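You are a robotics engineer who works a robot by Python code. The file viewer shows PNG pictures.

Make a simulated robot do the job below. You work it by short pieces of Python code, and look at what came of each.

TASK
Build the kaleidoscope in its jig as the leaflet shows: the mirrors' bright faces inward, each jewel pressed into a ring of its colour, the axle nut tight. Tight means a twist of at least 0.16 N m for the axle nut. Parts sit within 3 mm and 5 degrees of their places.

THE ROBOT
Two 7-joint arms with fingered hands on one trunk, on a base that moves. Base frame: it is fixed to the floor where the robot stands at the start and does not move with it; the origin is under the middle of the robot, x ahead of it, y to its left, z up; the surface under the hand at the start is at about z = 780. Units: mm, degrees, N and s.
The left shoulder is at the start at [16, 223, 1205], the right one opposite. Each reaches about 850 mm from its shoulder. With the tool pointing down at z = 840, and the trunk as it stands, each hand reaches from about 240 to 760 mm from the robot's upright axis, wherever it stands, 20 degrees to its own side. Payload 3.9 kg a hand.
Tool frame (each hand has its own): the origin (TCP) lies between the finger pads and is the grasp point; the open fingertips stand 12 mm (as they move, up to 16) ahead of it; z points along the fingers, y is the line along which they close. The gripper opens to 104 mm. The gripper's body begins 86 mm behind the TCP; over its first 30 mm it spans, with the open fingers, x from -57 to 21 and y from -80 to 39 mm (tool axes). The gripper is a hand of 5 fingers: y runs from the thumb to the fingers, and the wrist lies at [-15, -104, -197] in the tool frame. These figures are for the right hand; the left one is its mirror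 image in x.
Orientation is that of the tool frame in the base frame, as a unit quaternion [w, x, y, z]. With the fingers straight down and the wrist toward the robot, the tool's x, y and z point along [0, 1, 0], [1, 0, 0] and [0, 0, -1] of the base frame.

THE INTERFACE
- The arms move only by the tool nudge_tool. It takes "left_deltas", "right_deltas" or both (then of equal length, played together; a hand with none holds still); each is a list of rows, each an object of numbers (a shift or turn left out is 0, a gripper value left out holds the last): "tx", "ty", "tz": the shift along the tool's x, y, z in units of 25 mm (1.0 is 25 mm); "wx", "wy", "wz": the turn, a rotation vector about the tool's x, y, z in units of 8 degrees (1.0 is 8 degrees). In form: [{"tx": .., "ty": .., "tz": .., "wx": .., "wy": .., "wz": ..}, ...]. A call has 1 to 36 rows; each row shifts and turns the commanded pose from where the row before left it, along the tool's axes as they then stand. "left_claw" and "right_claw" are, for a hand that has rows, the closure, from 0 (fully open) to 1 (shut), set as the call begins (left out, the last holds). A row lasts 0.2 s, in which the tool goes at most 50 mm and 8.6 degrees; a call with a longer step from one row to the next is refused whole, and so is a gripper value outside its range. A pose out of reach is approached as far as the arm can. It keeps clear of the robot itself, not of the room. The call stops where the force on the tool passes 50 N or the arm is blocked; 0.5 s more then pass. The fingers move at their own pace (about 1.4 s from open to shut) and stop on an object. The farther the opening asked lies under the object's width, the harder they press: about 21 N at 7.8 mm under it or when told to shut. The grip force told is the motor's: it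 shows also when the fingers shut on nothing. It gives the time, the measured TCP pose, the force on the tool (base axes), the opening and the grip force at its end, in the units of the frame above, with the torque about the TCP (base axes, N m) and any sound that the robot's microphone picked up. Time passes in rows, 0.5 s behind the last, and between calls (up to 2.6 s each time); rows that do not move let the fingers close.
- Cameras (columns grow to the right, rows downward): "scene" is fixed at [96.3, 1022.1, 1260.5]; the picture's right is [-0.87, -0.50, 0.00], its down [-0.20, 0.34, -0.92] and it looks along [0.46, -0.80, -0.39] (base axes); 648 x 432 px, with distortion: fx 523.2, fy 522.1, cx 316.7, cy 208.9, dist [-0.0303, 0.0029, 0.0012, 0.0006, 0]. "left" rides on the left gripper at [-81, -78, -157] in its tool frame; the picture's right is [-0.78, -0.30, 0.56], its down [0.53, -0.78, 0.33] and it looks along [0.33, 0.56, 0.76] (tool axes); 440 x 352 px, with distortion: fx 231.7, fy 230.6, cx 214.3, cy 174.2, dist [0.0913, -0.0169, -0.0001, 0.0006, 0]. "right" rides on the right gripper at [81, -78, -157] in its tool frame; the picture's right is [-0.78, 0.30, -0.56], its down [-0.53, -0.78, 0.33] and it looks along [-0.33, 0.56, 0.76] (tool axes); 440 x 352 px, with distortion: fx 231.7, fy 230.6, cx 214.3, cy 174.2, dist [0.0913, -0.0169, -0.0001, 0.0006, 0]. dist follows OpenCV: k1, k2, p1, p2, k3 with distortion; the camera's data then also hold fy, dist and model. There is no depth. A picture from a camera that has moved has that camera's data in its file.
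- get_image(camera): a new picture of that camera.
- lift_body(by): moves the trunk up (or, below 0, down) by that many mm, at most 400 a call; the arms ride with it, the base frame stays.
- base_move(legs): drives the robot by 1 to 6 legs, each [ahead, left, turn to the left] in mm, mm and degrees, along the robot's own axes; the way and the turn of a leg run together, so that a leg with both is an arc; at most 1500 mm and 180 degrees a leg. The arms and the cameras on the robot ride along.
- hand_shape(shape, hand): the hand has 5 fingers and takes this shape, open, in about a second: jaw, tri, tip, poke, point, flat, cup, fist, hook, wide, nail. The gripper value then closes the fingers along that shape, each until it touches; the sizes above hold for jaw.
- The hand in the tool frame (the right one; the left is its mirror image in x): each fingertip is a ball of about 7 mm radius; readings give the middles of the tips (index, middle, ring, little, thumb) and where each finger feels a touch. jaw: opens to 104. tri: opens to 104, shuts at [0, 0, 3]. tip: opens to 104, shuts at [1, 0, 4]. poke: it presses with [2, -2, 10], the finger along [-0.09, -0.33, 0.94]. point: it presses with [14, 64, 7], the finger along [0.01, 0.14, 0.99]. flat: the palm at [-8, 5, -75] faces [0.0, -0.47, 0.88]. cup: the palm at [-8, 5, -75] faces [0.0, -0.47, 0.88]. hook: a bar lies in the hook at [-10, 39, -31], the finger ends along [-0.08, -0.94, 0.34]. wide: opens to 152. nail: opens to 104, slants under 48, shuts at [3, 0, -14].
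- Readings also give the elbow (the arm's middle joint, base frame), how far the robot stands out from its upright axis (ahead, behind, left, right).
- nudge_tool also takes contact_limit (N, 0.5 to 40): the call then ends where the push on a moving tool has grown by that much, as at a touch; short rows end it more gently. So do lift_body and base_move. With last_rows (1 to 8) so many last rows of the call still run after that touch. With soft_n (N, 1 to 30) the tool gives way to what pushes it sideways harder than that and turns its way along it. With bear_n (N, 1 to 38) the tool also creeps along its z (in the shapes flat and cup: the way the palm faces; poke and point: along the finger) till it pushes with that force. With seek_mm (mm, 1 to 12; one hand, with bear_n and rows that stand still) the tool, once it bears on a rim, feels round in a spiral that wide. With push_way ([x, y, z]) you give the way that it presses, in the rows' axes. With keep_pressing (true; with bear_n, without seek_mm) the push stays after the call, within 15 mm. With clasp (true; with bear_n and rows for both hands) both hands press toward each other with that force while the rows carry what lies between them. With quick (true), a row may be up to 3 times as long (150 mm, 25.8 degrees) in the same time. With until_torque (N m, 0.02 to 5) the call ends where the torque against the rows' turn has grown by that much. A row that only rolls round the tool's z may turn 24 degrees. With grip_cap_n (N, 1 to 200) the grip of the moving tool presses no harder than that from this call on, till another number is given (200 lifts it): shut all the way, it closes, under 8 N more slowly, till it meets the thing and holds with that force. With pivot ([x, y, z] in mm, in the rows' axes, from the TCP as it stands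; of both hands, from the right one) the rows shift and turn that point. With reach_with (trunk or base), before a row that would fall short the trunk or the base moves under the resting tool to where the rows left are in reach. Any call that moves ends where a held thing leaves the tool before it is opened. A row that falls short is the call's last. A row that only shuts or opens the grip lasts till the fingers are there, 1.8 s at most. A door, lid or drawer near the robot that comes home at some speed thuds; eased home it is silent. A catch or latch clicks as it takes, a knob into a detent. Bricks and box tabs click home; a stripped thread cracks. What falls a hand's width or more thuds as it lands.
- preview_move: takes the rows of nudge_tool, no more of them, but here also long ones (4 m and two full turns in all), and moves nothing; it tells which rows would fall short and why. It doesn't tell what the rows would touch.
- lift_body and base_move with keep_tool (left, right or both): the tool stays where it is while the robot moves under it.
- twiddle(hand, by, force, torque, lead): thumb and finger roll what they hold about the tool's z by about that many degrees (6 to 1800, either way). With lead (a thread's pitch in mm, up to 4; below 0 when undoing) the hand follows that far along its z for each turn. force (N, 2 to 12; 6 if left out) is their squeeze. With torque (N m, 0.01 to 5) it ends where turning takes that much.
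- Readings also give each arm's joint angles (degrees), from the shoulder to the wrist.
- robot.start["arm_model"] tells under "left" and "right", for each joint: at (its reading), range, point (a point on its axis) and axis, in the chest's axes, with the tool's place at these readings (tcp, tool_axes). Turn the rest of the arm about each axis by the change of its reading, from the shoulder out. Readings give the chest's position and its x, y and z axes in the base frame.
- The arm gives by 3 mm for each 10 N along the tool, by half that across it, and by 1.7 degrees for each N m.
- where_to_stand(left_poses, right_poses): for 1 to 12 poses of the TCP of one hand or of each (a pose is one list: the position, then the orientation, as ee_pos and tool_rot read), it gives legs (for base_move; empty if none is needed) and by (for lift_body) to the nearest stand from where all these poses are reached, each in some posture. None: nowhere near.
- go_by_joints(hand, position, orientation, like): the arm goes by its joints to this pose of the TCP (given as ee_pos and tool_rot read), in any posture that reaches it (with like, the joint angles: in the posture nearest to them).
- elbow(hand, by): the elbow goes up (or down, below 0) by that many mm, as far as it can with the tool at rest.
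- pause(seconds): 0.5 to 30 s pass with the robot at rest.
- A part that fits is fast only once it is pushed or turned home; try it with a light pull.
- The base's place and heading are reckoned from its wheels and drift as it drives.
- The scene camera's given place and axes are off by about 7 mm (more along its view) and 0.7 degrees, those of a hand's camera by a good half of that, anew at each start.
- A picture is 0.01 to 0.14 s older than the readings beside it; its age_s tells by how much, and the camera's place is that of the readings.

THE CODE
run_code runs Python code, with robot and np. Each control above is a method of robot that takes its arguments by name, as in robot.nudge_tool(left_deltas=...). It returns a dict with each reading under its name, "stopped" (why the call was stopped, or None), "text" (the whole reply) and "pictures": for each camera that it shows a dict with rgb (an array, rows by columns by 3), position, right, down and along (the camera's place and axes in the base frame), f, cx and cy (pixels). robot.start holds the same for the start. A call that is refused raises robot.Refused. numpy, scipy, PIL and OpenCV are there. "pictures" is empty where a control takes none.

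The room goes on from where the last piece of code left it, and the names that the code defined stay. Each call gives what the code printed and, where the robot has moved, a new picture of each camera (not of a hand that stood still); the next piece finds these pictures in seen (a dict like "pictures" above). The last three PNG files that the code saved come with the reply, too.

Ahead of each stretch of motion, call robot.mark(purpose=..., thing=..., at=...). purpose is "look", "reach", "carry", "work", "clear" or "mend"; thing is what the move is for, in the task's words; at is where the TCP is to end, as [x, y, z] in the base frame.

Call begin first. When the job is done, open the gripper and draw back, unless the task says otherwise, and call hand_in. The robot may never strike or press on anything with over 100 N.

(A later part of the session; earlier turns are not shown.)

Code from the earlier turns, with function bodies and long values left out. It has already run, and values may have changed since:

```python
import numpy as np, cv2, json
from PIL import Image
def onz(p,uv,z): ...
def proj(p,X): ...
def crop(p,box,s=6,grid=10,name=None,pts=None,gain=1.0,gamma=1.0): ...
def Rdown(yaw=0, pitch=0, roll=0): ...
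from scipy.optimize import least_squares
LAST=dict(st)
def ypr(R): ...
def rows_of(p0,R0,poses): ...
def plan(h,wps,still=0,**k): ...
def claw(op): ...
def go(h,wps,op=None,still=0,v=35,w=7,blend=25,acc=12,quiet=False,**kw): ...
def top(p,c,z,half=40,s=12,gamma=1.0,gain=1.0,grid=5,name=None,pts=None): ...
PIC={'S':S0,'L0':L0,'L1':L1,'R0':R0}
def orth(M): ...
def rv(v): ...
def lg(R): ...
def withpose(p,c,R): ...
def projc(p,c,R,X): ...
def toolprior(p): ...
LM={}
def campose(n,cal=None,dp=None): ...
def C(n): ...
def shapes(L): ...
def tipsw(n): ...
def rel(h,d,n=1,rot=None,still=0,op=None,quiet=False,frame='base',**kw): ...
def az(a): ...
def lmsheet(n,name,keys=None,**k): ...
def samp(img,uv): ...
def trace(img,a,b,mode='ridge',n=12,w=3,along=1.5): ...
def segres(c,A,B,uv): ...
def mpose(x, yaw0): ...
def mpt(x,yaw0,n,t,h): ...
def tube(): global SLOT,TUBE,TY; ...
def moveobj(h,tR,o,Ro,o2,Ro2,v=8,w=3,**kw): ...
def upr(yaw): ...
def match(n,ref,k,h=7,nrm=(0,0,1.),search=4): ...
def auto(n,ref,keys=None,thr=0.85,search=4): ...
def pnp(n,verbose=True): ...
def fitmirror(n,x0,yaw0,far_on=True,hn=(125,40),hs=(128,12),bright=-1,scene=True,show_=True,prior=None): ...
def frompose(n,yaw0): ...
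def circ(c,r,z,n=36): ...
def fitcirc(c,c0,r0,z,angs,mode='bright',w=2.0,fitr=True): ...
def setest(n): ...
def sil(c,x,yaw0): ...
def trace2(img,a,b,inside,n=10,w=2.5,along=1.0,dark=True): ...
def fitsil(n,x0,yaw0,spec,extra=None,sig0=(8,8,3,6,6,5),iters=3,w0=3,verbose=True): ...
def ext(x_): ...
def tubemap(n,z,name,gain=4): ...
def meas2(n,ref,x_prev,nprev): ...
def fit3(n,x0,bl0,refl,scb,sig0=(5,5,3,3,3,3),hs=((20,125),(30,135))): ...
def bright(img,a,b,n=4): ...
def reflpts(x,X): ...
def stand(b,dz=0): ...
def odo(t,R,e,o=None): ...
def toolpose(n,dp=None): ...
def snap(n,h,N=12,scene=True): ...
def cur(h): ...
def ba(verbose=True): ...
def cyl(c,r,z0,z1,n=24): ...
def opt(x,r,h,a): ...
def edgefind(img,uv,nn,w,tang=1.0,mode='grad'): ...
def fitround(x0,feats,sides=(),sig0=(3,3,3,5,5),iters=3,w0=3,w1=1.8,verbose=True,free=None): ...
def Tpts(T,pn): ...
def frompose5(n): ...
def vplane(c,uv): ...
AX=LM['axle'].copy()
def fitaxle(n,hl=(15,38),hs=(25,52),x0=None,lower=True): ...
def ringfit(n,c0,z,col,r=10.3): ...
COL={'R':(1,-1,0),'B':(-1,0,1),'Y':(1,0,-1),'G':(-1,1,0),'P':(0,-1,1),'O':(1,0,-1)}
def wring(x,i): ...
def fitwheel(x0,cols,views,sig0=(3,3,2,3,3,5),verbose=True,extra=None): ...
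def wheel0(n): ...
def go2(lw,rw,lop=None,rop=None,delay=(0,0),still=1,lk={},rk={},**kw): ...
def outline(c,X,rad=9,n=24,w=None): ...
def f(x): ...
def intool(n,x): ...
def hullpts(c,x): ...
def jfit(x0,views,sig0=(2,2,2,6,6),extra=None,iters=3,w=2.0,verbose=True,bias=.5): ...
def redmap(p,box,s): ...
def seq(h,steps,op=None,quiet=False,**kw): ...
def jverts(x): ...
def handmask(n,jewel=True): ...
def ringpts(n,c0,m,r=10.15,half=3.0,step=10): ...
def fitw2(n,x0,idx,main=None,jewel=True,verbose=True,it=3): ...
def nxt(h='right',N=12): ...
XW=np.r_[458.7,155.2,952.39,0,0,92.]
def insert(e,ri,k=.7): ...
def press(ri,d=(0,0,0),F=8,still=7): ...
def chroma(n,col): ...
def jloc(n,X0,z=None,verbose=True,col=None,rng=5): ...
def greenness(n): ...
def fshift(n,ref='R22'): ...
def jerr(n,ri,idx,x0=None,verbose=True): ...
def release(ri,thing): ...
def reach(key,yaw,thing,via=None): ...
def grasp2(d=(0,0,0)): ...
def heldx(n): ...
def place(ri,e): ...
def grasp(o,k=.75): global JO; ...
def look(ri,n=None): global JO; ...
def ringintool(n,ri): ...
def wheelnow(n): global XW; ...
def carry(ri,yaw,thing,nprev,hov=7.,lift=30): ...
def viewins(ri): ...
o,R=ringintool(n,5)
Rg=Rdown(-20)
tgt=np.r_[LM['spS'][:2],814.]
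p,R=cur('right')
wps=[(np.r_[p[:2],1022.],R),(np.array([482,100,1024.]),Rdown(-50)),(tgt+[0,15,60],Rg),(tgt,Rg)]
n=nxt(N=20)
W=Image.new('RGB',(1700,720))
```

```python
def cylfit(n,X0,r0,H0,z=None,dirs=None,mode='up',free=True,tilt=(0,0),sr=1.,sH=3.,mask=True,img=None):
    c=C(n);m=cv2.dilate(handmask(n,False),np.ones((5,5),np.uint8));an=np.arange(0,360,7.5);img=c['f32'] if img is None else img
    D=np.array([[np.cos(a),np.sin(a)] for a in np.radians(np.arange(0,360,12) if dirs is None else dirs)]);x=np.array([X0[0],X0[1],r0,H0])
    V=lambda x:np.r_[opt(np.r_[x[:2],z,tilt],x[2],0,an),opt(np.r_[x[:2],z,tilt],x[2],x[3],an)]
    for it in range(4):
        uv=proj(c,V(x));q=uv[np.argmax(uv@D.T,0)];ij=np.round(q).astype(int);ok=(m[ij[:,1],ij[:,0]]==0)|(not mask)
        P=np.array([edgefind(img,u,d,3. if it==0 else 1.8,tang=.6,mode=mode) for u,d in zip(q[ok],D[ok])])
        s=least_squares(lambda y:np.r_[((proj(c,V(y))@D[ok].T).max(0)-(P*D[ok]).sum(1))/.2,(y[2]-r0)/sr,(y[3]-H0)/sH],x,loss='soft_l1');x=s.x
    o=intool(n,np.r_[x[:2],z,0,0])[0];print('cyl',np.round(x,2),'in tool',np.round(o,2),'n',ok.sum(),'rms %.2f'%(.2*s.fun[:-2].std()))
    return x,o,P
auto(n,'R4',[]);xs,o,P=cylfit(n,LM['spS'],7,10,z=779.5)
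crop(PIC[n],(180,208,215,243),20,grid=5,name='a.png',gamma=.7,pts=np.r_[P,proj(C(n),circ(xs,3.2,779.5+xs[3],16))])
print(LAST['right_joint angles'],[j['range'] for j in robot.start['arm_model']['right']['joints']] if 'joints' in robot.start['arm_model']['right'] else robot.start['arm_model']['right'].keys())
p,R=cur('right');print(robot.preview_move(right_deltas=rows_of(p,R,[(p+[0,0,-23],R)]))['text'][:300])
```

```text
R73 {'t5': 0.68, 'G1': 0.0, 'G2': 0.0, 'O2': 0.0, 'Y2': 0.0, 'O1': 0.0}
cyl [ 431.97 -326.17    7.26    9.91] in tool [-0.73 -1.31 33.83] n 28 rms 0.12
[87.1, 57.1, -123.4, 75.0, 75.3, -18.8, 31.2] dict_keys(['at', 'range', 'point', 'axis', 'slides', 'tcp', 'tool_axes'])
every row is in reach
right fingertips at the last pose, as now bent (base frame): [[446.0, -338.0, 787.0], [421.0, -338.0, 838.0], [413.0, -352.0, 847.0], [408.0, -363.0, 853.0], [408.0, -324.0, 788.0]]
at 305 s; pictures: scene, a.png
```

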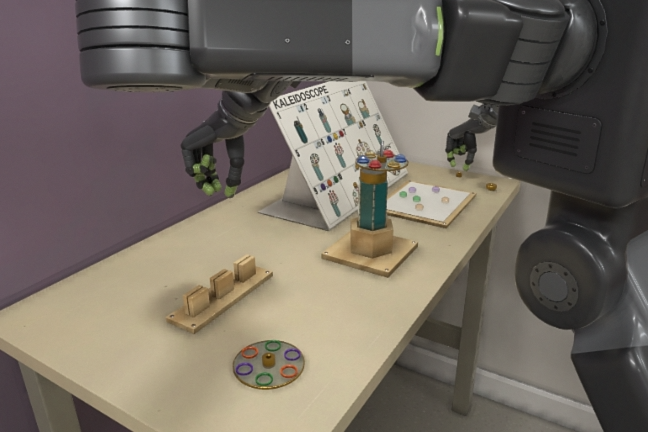

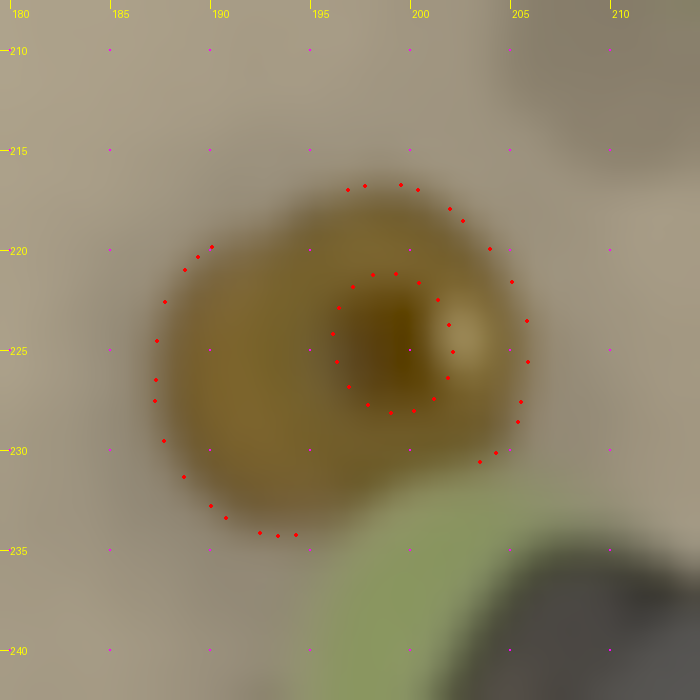

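```python
p,R=cur('right');d=R@np.array([-.4,-1.3,0])
r=seq('right',[(d+[0,0,-10],2),([0,0,-7],1),([0,0,-3.3],1)])
n=nxt(N=10);t,R=toolpose(n);xs,o,P=cylfit(n,xs,7.2,10,z=779.5,sr=.1,sH=.3)
e=np.array([o[0]+.2,o[1]-.3,0]);e=np.where(np.abs(e)>[.9,1.6,0],e,0)
r=rel('right',R@e*.6+[0,0,-max(o[2]-13.5,0)],n=1,still=3,bear_n=3)
n=nxt(N=10);t,R=toolpose(n);xs,o,P=cylfit(n,xs,7.2,10,z=t[2]-12.1,sr=.1,sH=.3)
crop(PIC[n],(185,195,235,245),14,grid=5,name='a.png',gamma=.8,pts=P)
```

```text
t 306.5 stop None | right p [ 429.53 -325.88  793.8 ] ypr [-20.   -0.4  -0.2] F [0.1, -0.5, 0.2] M [0.0, -0.02, 0.02] open 22.3 gf 0.1
    right joints allow a turn about the tool's z of: [0.0, 0.0]
cyl [ 432.38 -327.01    7.17   10.07] in tool [-0.18  1.84 14.66] n 30 rms 0.20
t 307.6 stop None | right p [ 430.23 -325.47  792.  ] ypr [-20.   -0.6  -0.4] F [-0.9, 0.2, 2.7] M [-0.02, -0.06, 0.0] open 24.9 gf 0.0
    right_touch: [[3.7, 19.5, 12.2], -, -, -, -]
    right joints allow a turn about the tool's z of: [0.0, 0.0]
cyl [ 430.97 -325.52    7.22   10.11] in tool [-0.2   0.35 12.1 ] n 30 rms 0.33
at 308 s; pictures: scene, right, a.png
```

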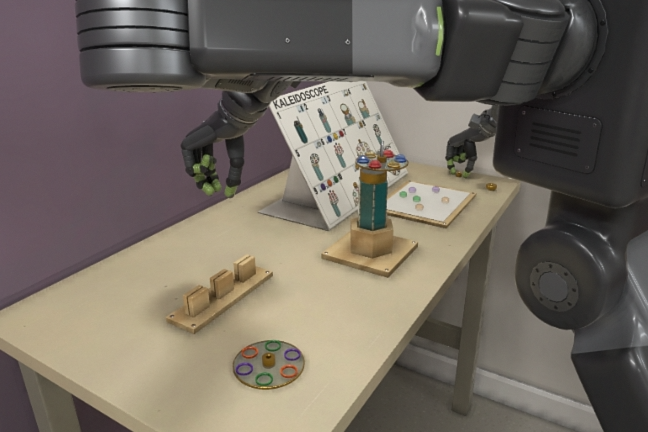

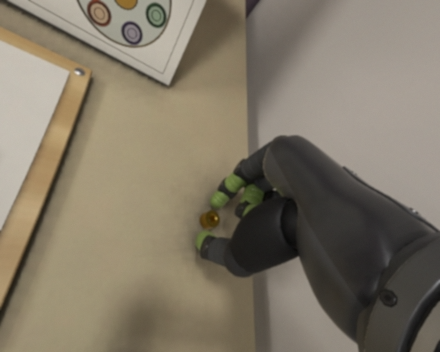

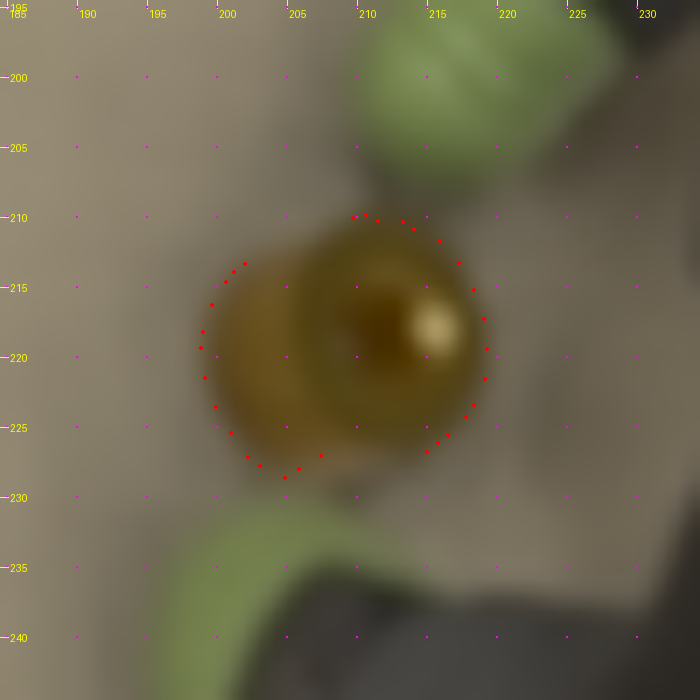

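```python
r=rel('right',[0,0,0],n=1,still=5,op=0,grip_cap_n=6,bear_n=2);n0=nxt(N=10)
robot.mark(purpose='carry',thing='short spacer',at=[458,155.5,979])
r=rel('right',[0,0,18],n=3);n=nxt(N=16);print(n0,n,r['right_fingertips'])
W=Image.new('RGB',(1400,700));W.paste(crop(PIC[n0],(185,195,235,245),14,gamma=.8,grid=5),(0,0));W.paste(crop(PIC[n],(185,195,235,245),14,gamma=.8,grid=5),(700,0));W.save('a.png')
```

```text
t 309.4 stop None | right p [ 429.84 -326.38  793.  ] ypr [-20.   -0.5  -0.3] F [-0.6, -1.8, 2.7] M [-0.02, -0.01, 0.01] open 7.0 gf 6.3
    right_touch: [[2.7, 7.0, 6.1], -, -, -, [1.0, -9.2, 2.8]]
    right joints allow a turn about the tool's z of: [0.0, 0.0]
t 310.4 stop None | right p [ 432.33 -325.56  808.2 ] ypr [-19.9  -0.3  -0.2] F [0.6, -0.2, -0.7] M [0.0, -0.01, 0.03] open 7.0 gf 6.2
    right_touch: [[1.0, 5.4, 3.6], -, -, -, [1.0, -8.6, 3.0]]
    right joints allow a turn about the tool's z of: [0.0, 0.0]
R76 R77 [[1.5, 9.8, 4.9], [-8.4, -2.8, -59.0], [-24.8, -4.2, -65.7], [-36.7, -6.0, -71.4], [0.1, -13.8, 2.8]]
at 310 s; pictures: scene, right, a.png
```

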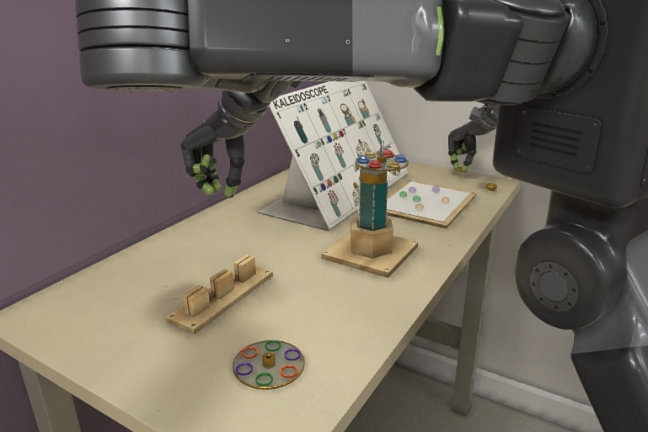

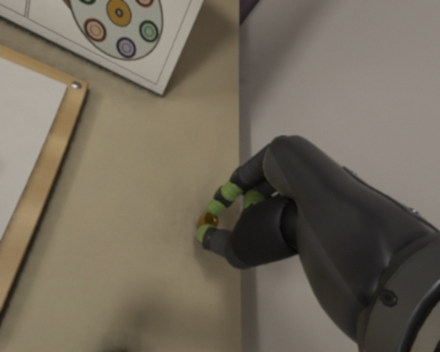

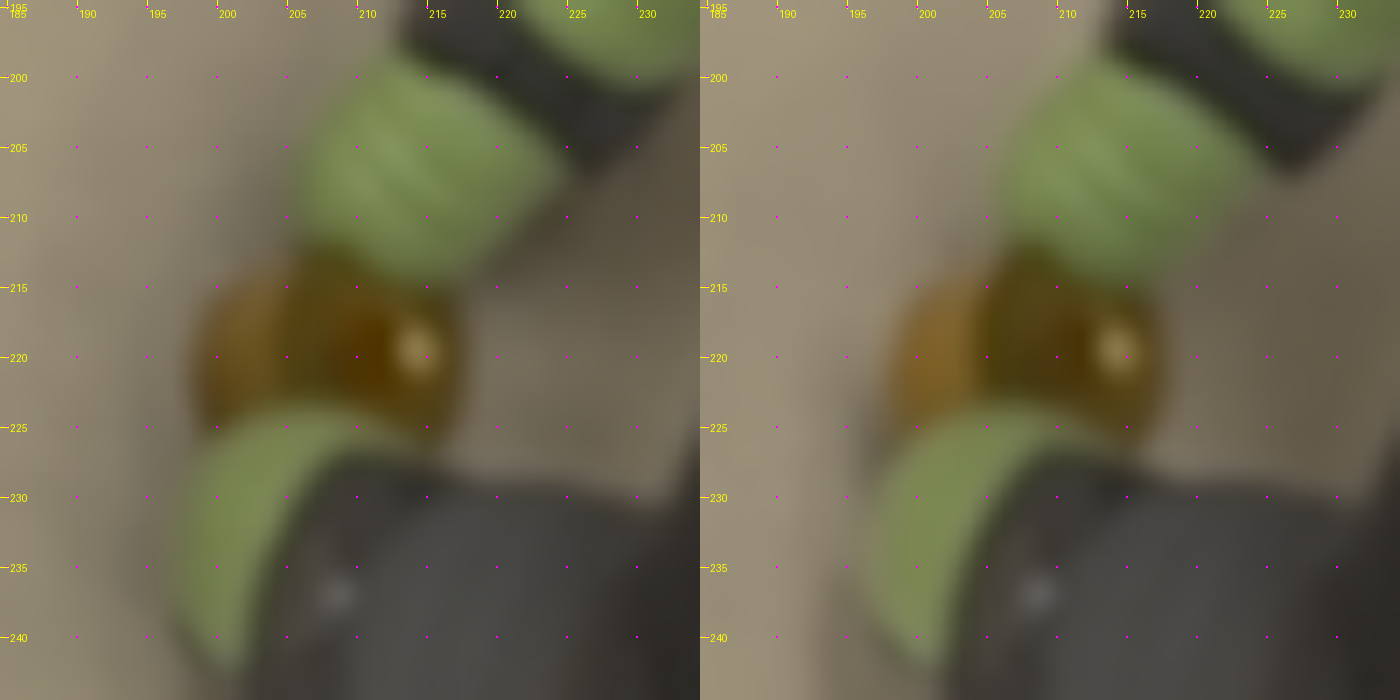

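```python
SO=np.array([.6,-1.4,12.1]);Rg=Rdown(35);tgt=np.array([457.8,155.4,1005.])-Rg@SO;p,R=cur('right')
wps=[(p+[5,40,70],Rdown(-16)),(np.array([tgt[0],85,1040.]),Rdown(31)),(tgt+[0,0,20],Rg),(tgt,Rg)]
tx=robot.preview_move(right_deltas=plan('right',wps,v=36,blend=25,acc=8))['text'];print(tx[:300])
if tx.startswith('every'):
    r=go('right',wps,v=36,blend=25,acc=8,still=1)
    n=nxt(N=20);t,R=toolpose(n);print(n,t,t+R@SO)
    crop(PIC[n],(160,195,230,260),14,grid=5,name='a.png',gamma=.8)
    crop(PIC['S'+n],(362,122,402,162),22,grid=5,name='b.png')
```

```text
every row is in reach
right fingertips at the last pose, as now bent (base frame): [[467.0, 157.0, 1012.0], [462.0, 142.0, 1076.0], [471.0, 128.0, 1083.0], [476.0, 117.0, 1088.0], [448.0, 143.0, 1014.0]]
t 315.5 stop None | right p [ 458.99  157.38 1016.7 ] ypr [34.7  0.3  0.3] F [0.6, -0.1, -0.1] M [0.02, 0.0, 0.0] open 7.1 gf 5.9
    right_touch: [[0.8, 5.8, 4.1], -, -, -, [0.5, -7.4, 2.5]]
    right joints allow a turn about the tool's z of: [140.0, -190.0]
R78 [ 459.33  157.47 1016.28] [ 457.75  157.18 1004.19]
at 315 s; pictures: scene, right, a.png, b.png
```

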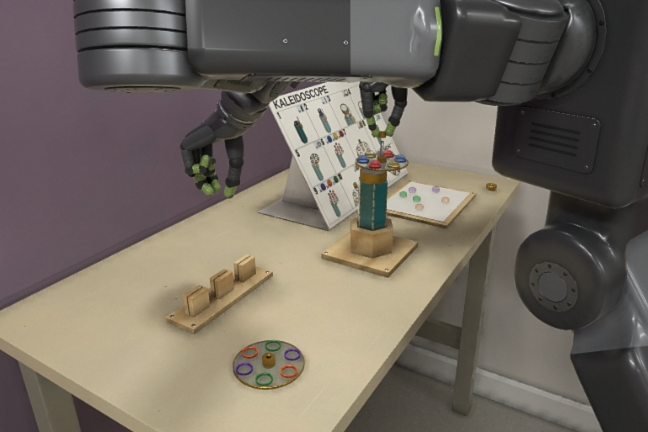

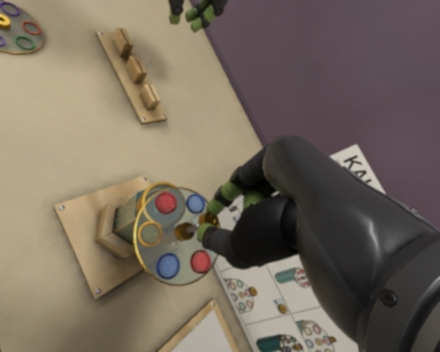

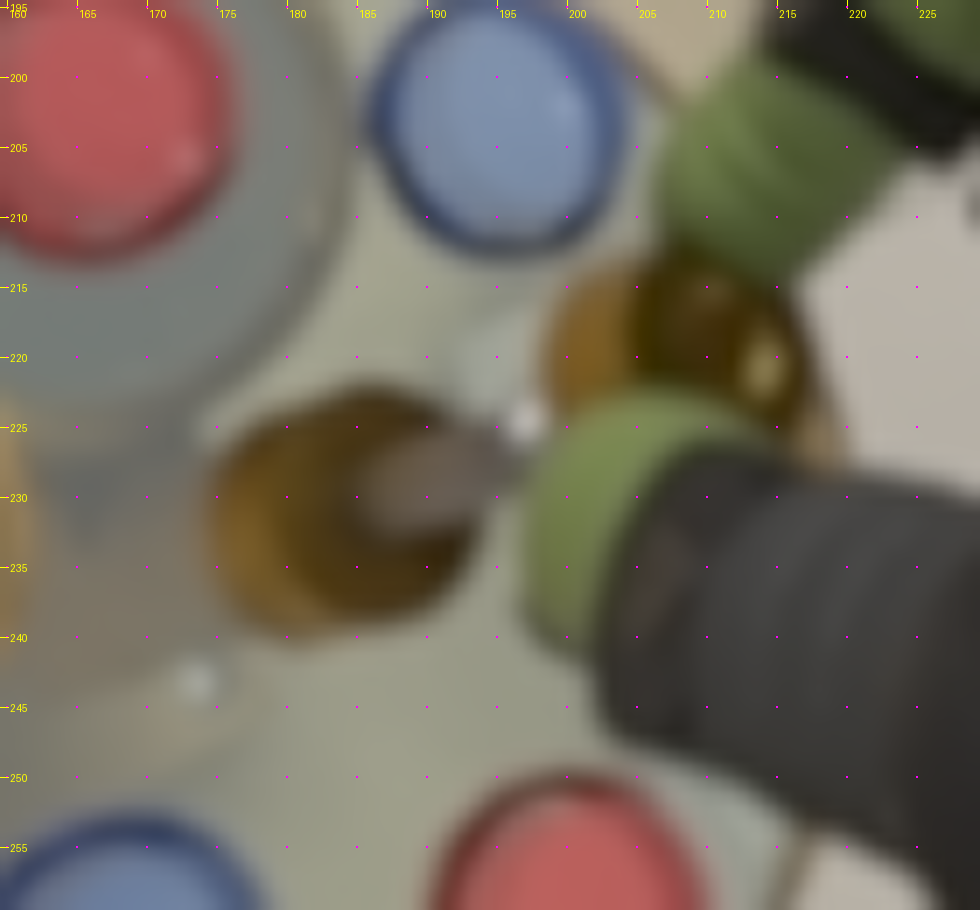

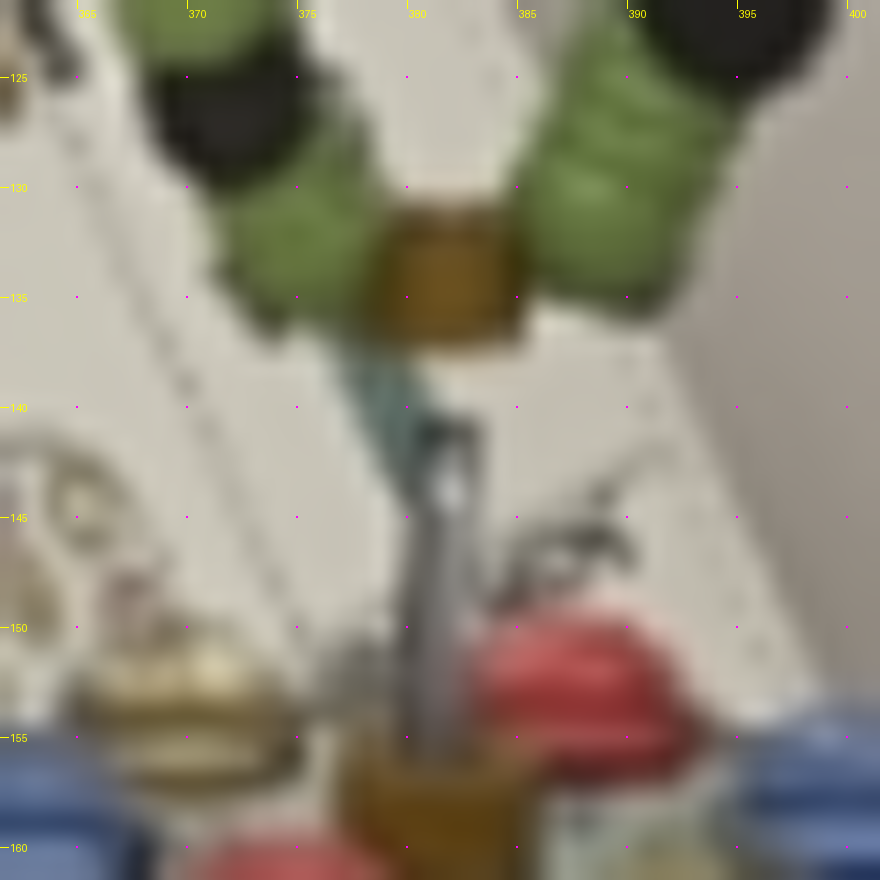

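```python
def axfit(n,verbose=True):
    t,R=toolpose(n);ya=ypr(R)[0];ca=ya+134
    xh,T=fitround(np.r_[458.3,155.3,952.4,0,0],[(n,'r','h',np.arange(ca+100,ca+150,12),'up',.3),(n,'r','h',np.arange(ca+205,ca+265,12),'up',.3),(n,'r',3.3,np.arange(ca-70,ca+71,14),'up',.3)],sig0=(2,2,.05,.1,.1),free={'r':(8.5,.5),'h':(14.5,1.)},verbose=verbose)
    return xh,T
xh,T=axfit(n)
t,R=toolpose(n);sb=t+R@SO
xs,T2=fitround(np.r_[sb,0,0],[(n,7.15,0,range(100,181,13),'up',.25),(n,7.15,10,range(-60,-5,13),'up',.4),(n,7.15,10,range(115,185,13),'up',.4)],sig0=(1.5,1.5,.3,4,4))
print('spacer in tool',intool(n,xs))
c=C(n);cs=C('S'+n)
ax=np.array([[*xh[:2],z] for z in(967,975,985,990,995.5)]);ax0=np.array([[*AX[:2],z] for z in(967,975,985,990,995.5)])
W=Image.new('RGB',(1700,900))
W.paste(crop(PIC[n],(170,205,225,245),16,grid=5,gamma=.8,pts=np.r_[np.concatenate([q[6] for q in T+T2]),proj(c,ax),proj(c,ax0),proj(c,opt(xs,7.15,0,np.arange(0,360,30)))]),(0,0))
W.paste(crop(cs,(370,126,395,160),26,grid=5,pts=np.r_[proj(cs,ax),proj(cs,opt(xs,7.15,0,np.arange(0,360,30))),proj(cs,opt(xs,7.15,10,np.arange(0,360,30)))]),(900,0));W.save('a.png')
xw_,P,m=fitw2(n,XW,[1,2,5],jewel=False)
```

```text
fit [458.   154.76 952.4   -0.     0.  ] {'r': 8.48, 'h': 14.48} sd [0.23 0.12 0.05 0.1  0.1  0.16 0.76]
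  res px ['0.11±0.06', '-0.17±0.35', '-0.03±0.20']
fit [ 457.86  156.81 1004.18   -3.05    4.62] {} sd [0.3  0.23 0.3  2.19 1.96]
  res px ['0.02±0.09', '0.04±0.31', '0.03±0.27']
spacer in tool (array([ 0.24, -1.53, 12.1 ]), array([ 0.  ,  0.09, -1.  ]))
wheel [458.42 154.73 952.39   0.     0.    93.3 ] {1: (29, 10.32, 0.26), 2: (36, 10.3, 0.12), 5: (31, 10.26, 0.21)}
at 315 s; pictures: a.png
```

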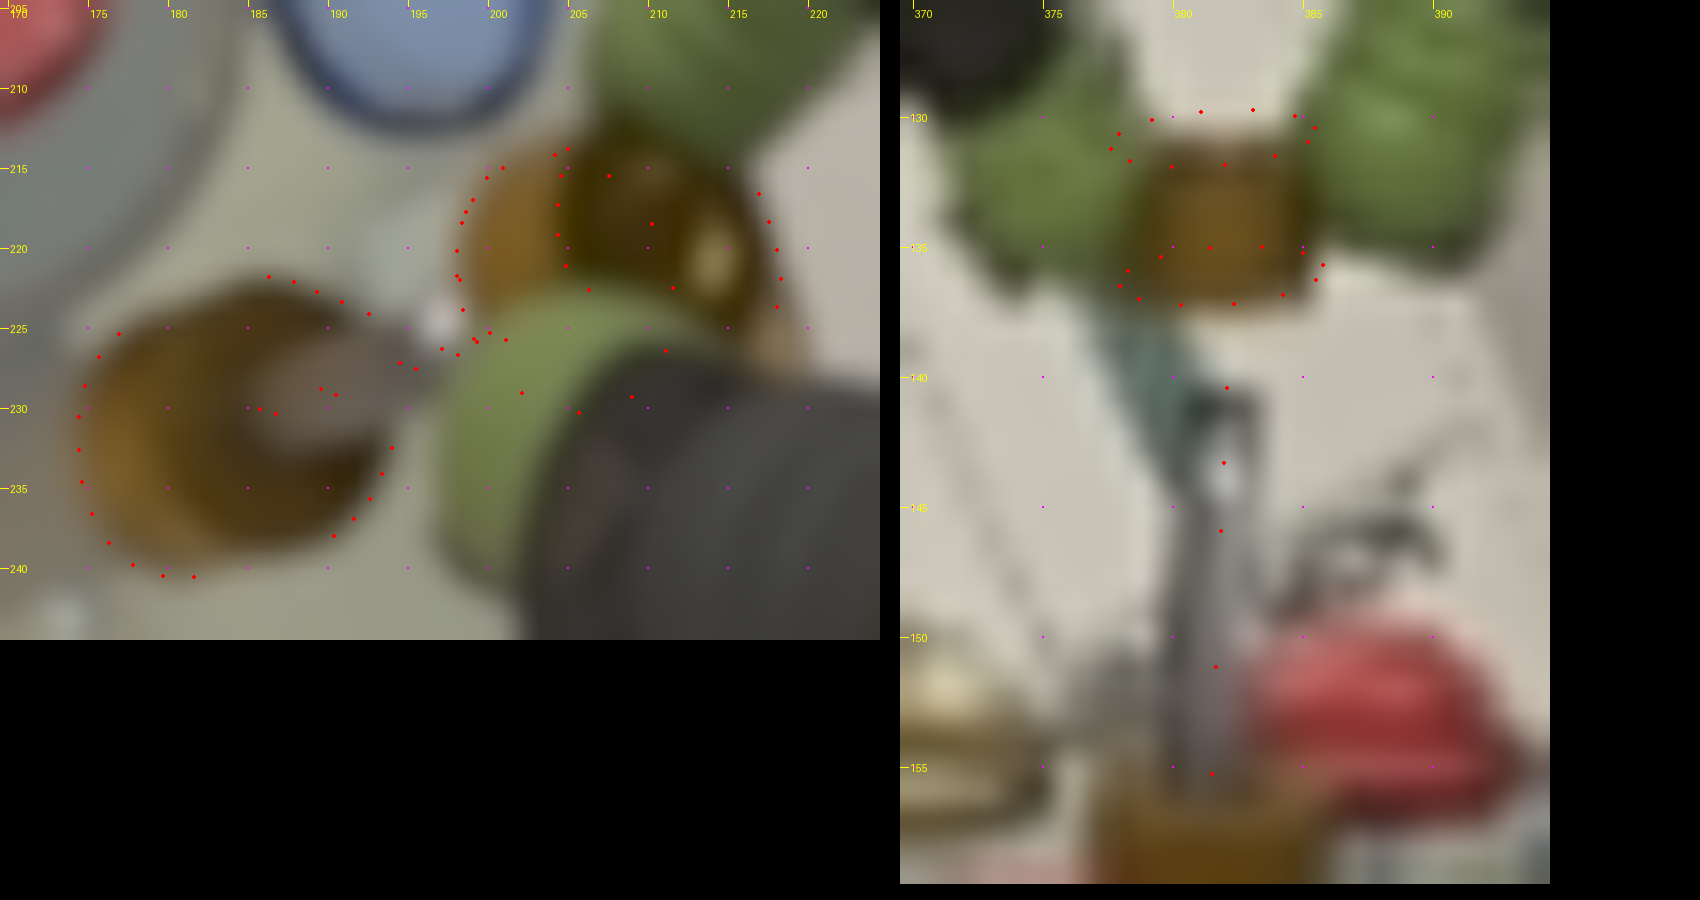

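```python
def spfit(n):
    t,R=toolpose(n);sb=t+R@SO
    xs,T2=fitround(np.r_[sb,0,0],[(n,7.15,0,range(100,181,13),'up',.25),(n,7.15,10,range(-60,-5,13),'up',.4),(n,7.15,10,range(115,185,13),'up',.4)],sig0=(1.,1.,.3,1,1))
    print('spacer in tool',intool(n,xs)[0]);return xs,T2
xs,T2=spfit(n);e=xh[:2]-xs[:2];print(e)
r=seq('right',[([e[0]*.85,e[1]*.85,-5],2),([0,0,0],1)])
n=nxt(N=20);xh,T=axfit(n);xs,T2=spfit(n);e=xh[:2]-xs[:2];print('err',e,xs[2])
c=C(n);cs=C('S'+n);ax=np.array([[*xh[:2],z] for z in(967,975,985,990,995.5)])
W=Image.new('RGB',(1700,900))
W.paste(crop(PIC[n],(170,205,225,245),16,grid=5,gamma=.8,pts=np.r_[np.concatenate([q[6] for q in T+T2]),proj(c,ax)]),(0,0))
W.paste(crop(cs,(370,126,395,160),26,grid=5,pts=np.r_[proj(cs,ax),proj(cs,opt(xs,7.15,0,np.arange(0,360,30)))]),(900,0));W.save('a.png')
```

```text
fit [ 458.17  157.03 1004.2    -0.14    1.18] {} sd [0.27 0.17 0.29 0.93 1.3 ]
  res px ['-0.01±0.07', '0.09±0.34', '0.18±0.48']
spacer in tool [ 0.24 -1.14 12.08]
[-0.17 -2.27]
t 316.1 stop None | right p [ 459.6   156.59 1012.7 ] ypr [34.7  0.3  0.3] F [0.2, 0.2, 0.6] M [-0.01, -0.01, 0.0] open 7.1 gf 6.2
    right_touch: [[1.1, 5.7, 4.1], -, -, -, [1.2, -7.4, 3.3]]
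    right joints allow a turn about the tool's z of: [140.0, -190.0]
fit [459.15 155.15 952.4   -0.01   0.  ] {'r': 8.51, 'h': 14.51} sd [0.23 0.12 0.05 0.1  0.1  0.16 0.76]
  res px ['0.15±0.08', '-0.14±0.22', '-0.06±0.22']
fit [ 457.35  155.67 1000.55   -0.1     2.92] {} sd [0.35 0.2  0.3  0.97 2.11]
  res px ['-0.38±0.76', '0.17±0.21', '0.35±0.67']
spacer in tool [ 0.54 -1.99 12.14]
err [ 1.8  -0.52] 1000.5461944409003
at 316 s; pictures: scene, right, a.png
```

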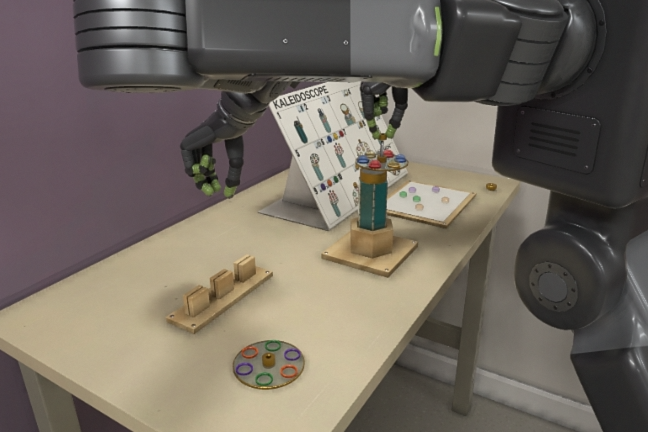

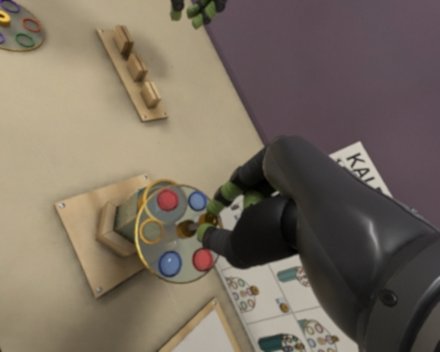

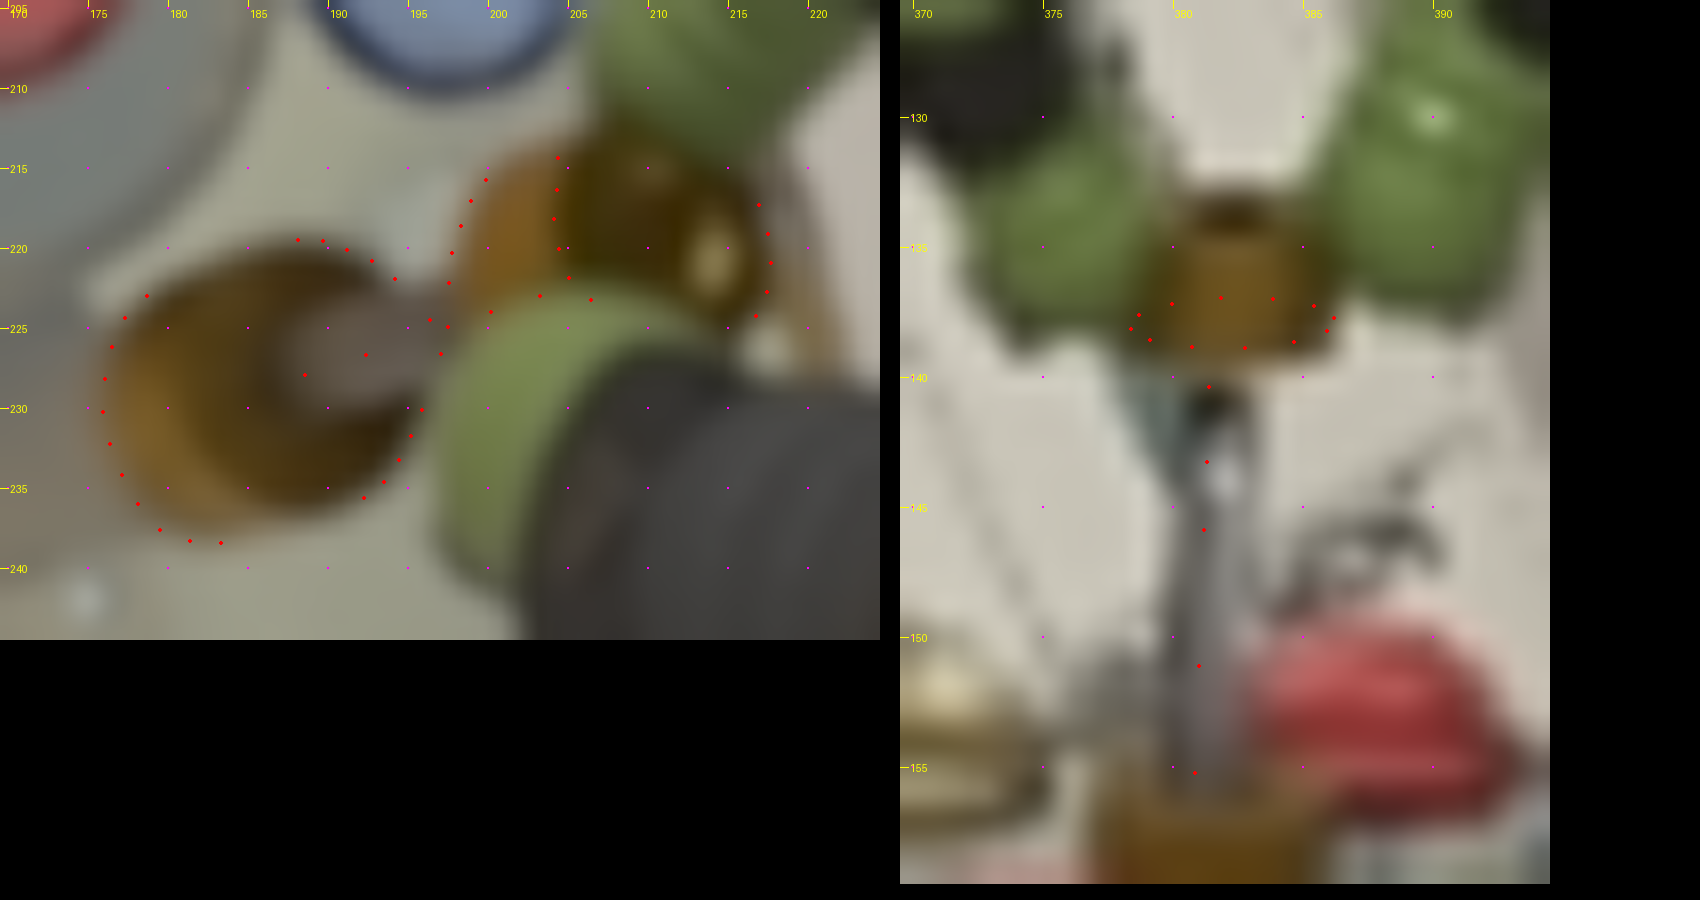

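```python
r=seq('right',[([.7,-.6,-1.5],1),([0,0,-10.5],6)],contact_limit=1.5)
n=nxt(N=12);t,R=toolpose(n);print(t+R@SO)
W=Image.new('RGB',(1700,900))
W.paste(crop(PIC[n],(175,200,230,245),16,grid=5,gamma=.8),(0,0))
W.paste(crop(PIC['S'+n],(368,128,398,162),26,grid=5),(900,0));W.save('a.png')
```

```text
t 317.9 stop None | right p [ 459.92  153.69 1001.1 ] ypr [34.7  0.3  0.3] F [0.0, 0.5, -0.6] M [0.01, 0.03, 0.0] open 7.1 gf 6.2
    right_touch: [[0.8, 6.0, 3.8], -, -, -, [0.7, -8.0, 3.4]]
    right joints allow a turn about the tool's z of: [140.0, -190.0]
[458.9  153.2  988.95]
at 318 s; pictures: scene, right, a.png
```

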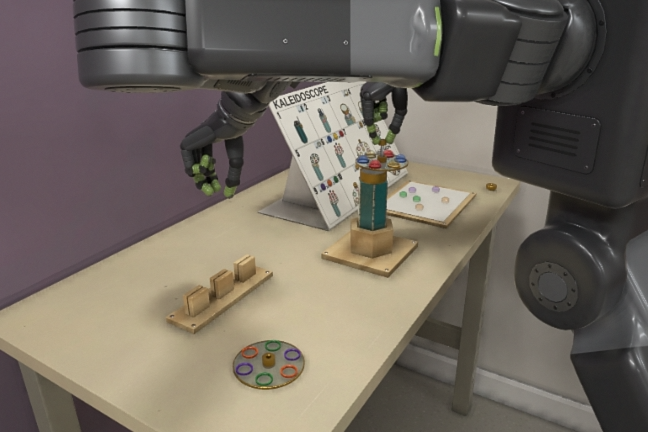

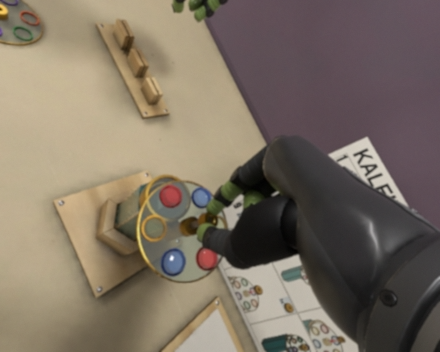

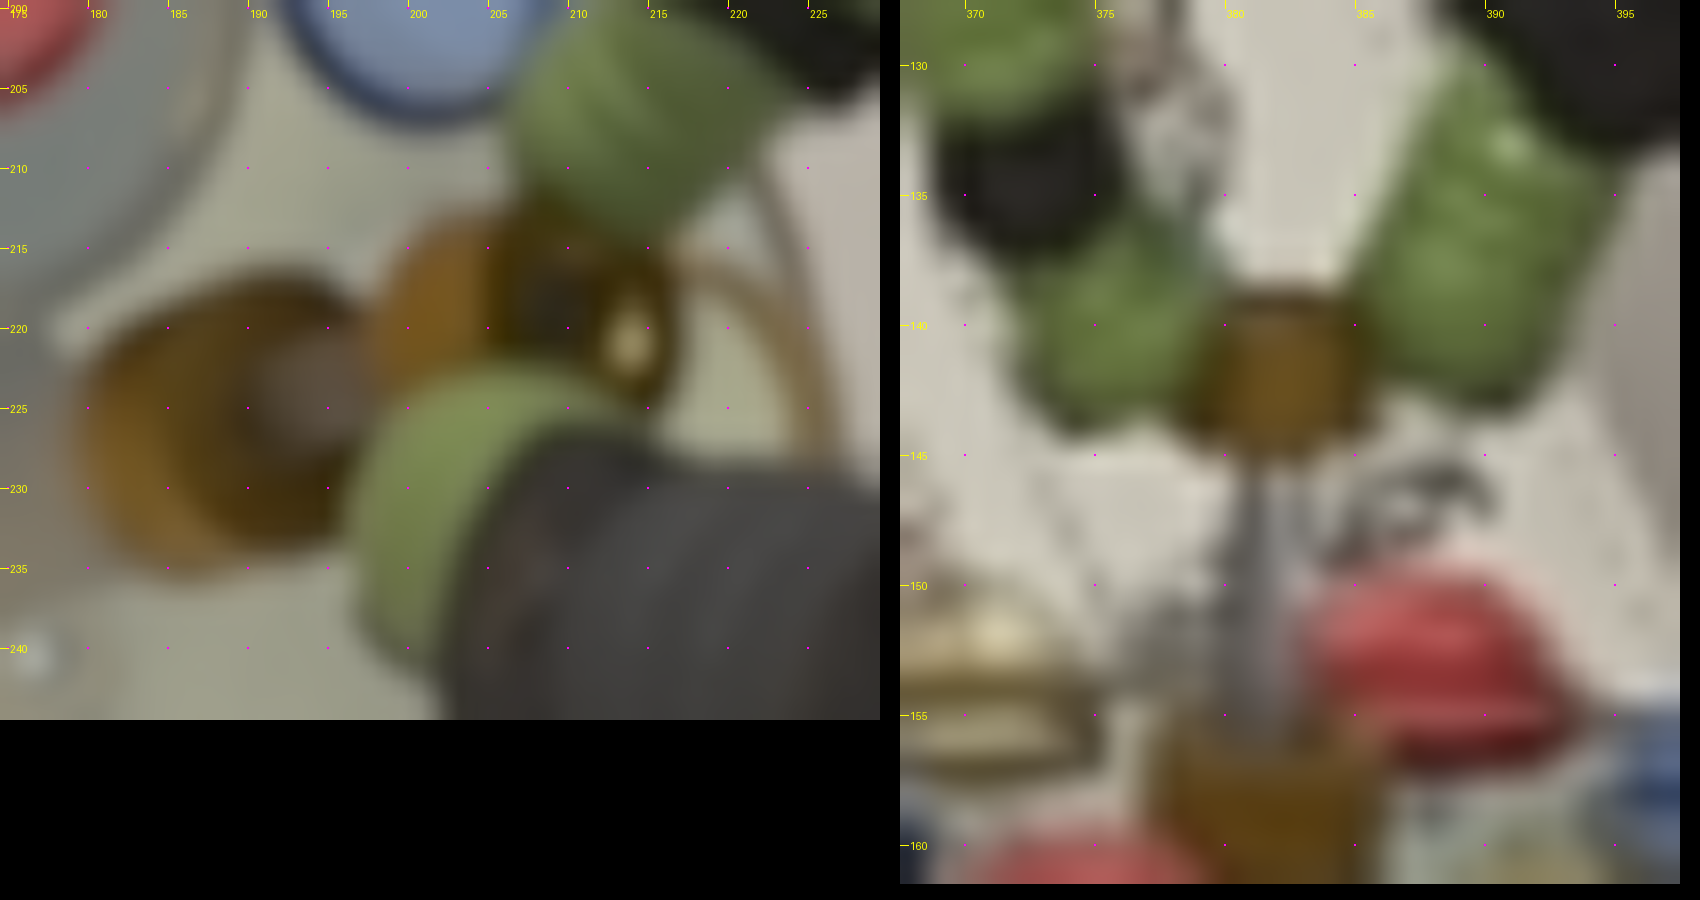

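```python
r=seq('right',[([-.2,.8,-4],1),([0,0,-12],3),([0,0,-8],4)],contact_limit=2.5)
n=nxt(N=12);t,R=toolpose(n);print(t+R@SO)
W=Image.new('RGB',(1700,900))
W.paste(crop(PIC[n],(175,200,230,245),16,grid=5,gamma=.8),(0,0))
W.paste(crop(PIC['S'+n],(368,134,398,168),26,grid=5),(900,0));W.save('a.png')
```

```text
t 320.3 stop stopped in row 8 (right hand): the force on the tool changed by as much as was asked; the commanded pose now lies on the row's line, as far along as the tool got | right p [460.41 154.8  979.  ] ypr [34.7  0.3  0.3] F [-0.6, -0.4, 1.7] M [0.03, -0.01, 0.01] open 7.2 gf 6.3
    right_touch: [[1.5, 6.1, 4.7], -, -, -, [0.9, -8.3, 2.9]]
    right joints allow a turn about the tool's z of: [140.0, -190.0]
    stopped in row 8 (right hand): the force on the tool changed by as much as was asked; the commanded pose now lies on the row's line, as far along as the tool got
[457.52 154.92 967.19]
at 320 s; pictures: scene, right, a.png
```

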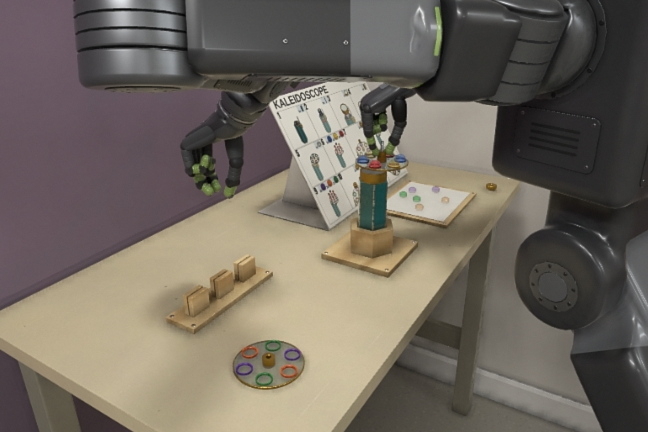

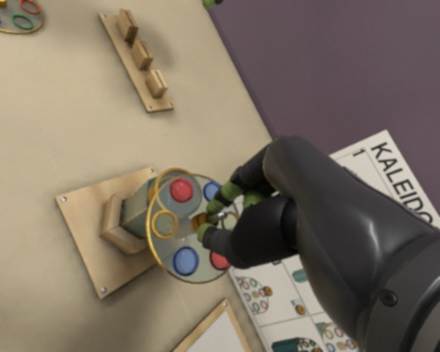

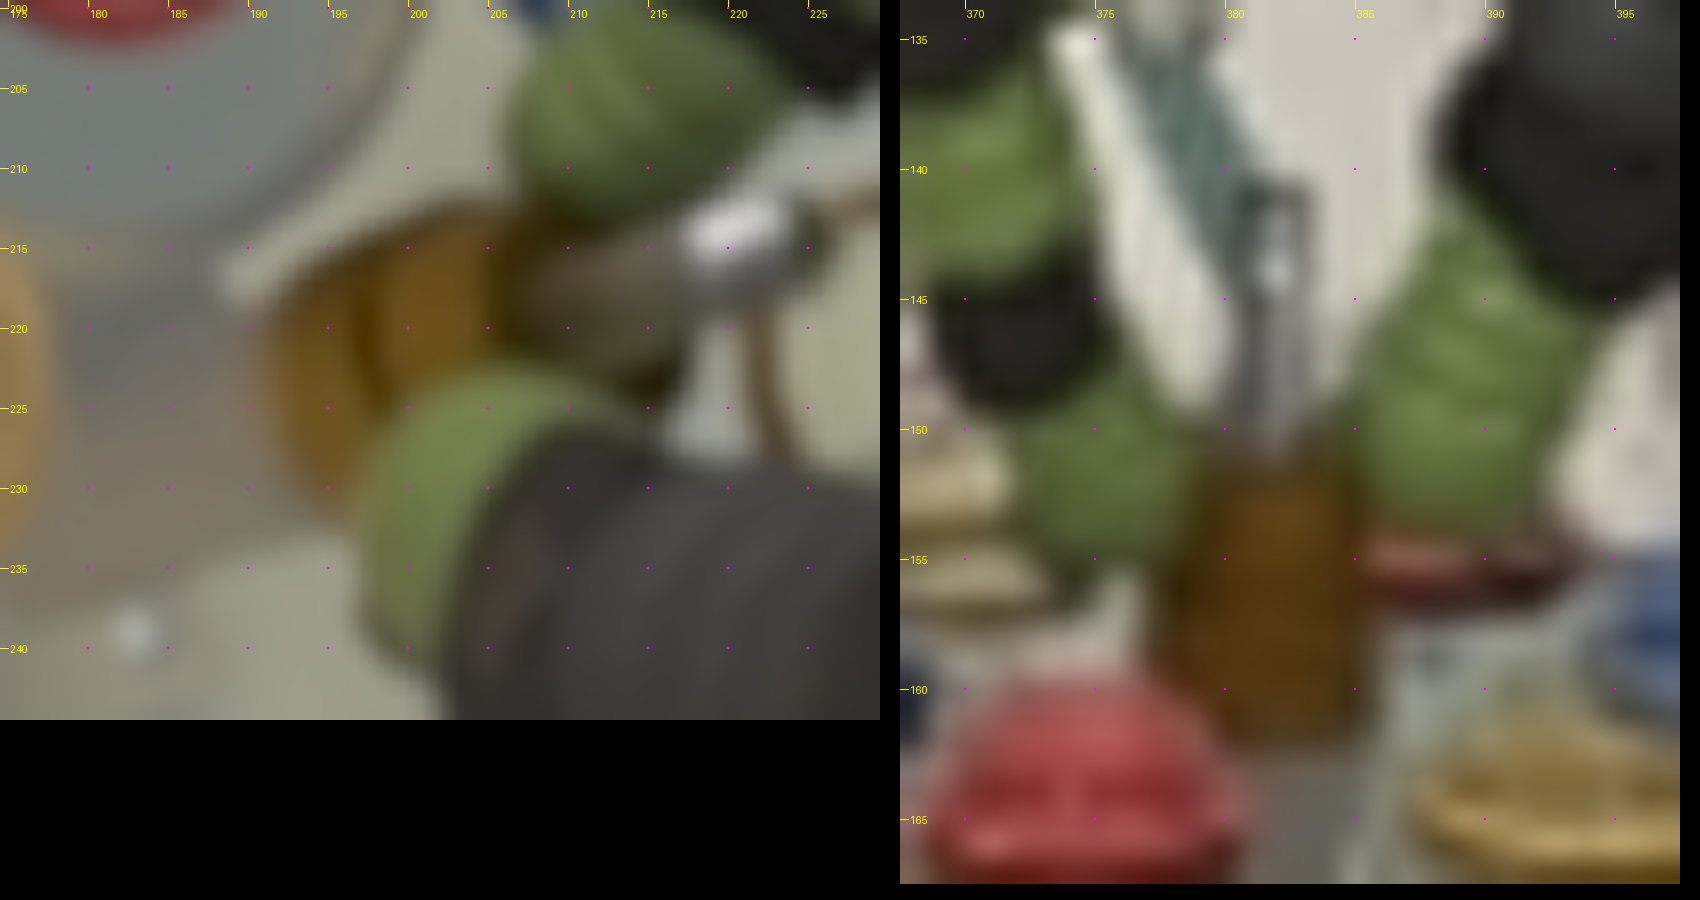

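```python
cs=C('S'+n)
for col,uv in(('G',(273,346)),('P',(292,355)),('O',(288,371)),('G',(264,379)),('P',(244,369)),('O',(249,353))):
    X=onz(cs,uv,785.3);q,rr=ringfit('S'+n,X,785.3,COL[col]);print(col,np.round(q,1),round(rr,1))
    if uv==(273,346): Q=[]
    Q.append(q)
Q=np.array(Q);c0=Q.mean(0);print(c0,np.round(np.degrees(np.arctan2(*(Q-c0)[:,1::-1].T)),1),np.round(np.linalg.norm(Q-c0,axis=1),1))
top(cs,c0,785,half=60,s=6,grid=10,name='a.png')
print(LAST['left_joint angles'],LAST['left_elbow'],cur('left')[0])
am=robot.start['arm_model']['left'];print(am['range'])
```

```text
G [459.6 525.4 785.3] 10.0
P [424.8 528.6 785.3] 10.1
O [410.2 560.1 785.3] 10.3
G [430.4 588.8 785.3] 10.1
P [465.1 585.6 785.3] 10.2
O [480.  553.6 785.3] 10.1
[445.  557.  785.3] [ -65.2 -125.3  175.   114.7   55.    -5.6] [34.8 34.8 35.  35.  34.9 35.1]
[107.5, 73.2, -119.1, 126.6, 47.6, -71.5, 87.4] [430.9, 711.2, 1234.8] [621.57 423.25 962.  ]
[[-66.0, 170.0], [-23.0, 147.0], [-147.0, 147.0], [2.0, 144.0], [-164.0, 164.0], [-115.0, 115.0], [-172.0, 172.0]]
at 320 s; pictures: a.png
```

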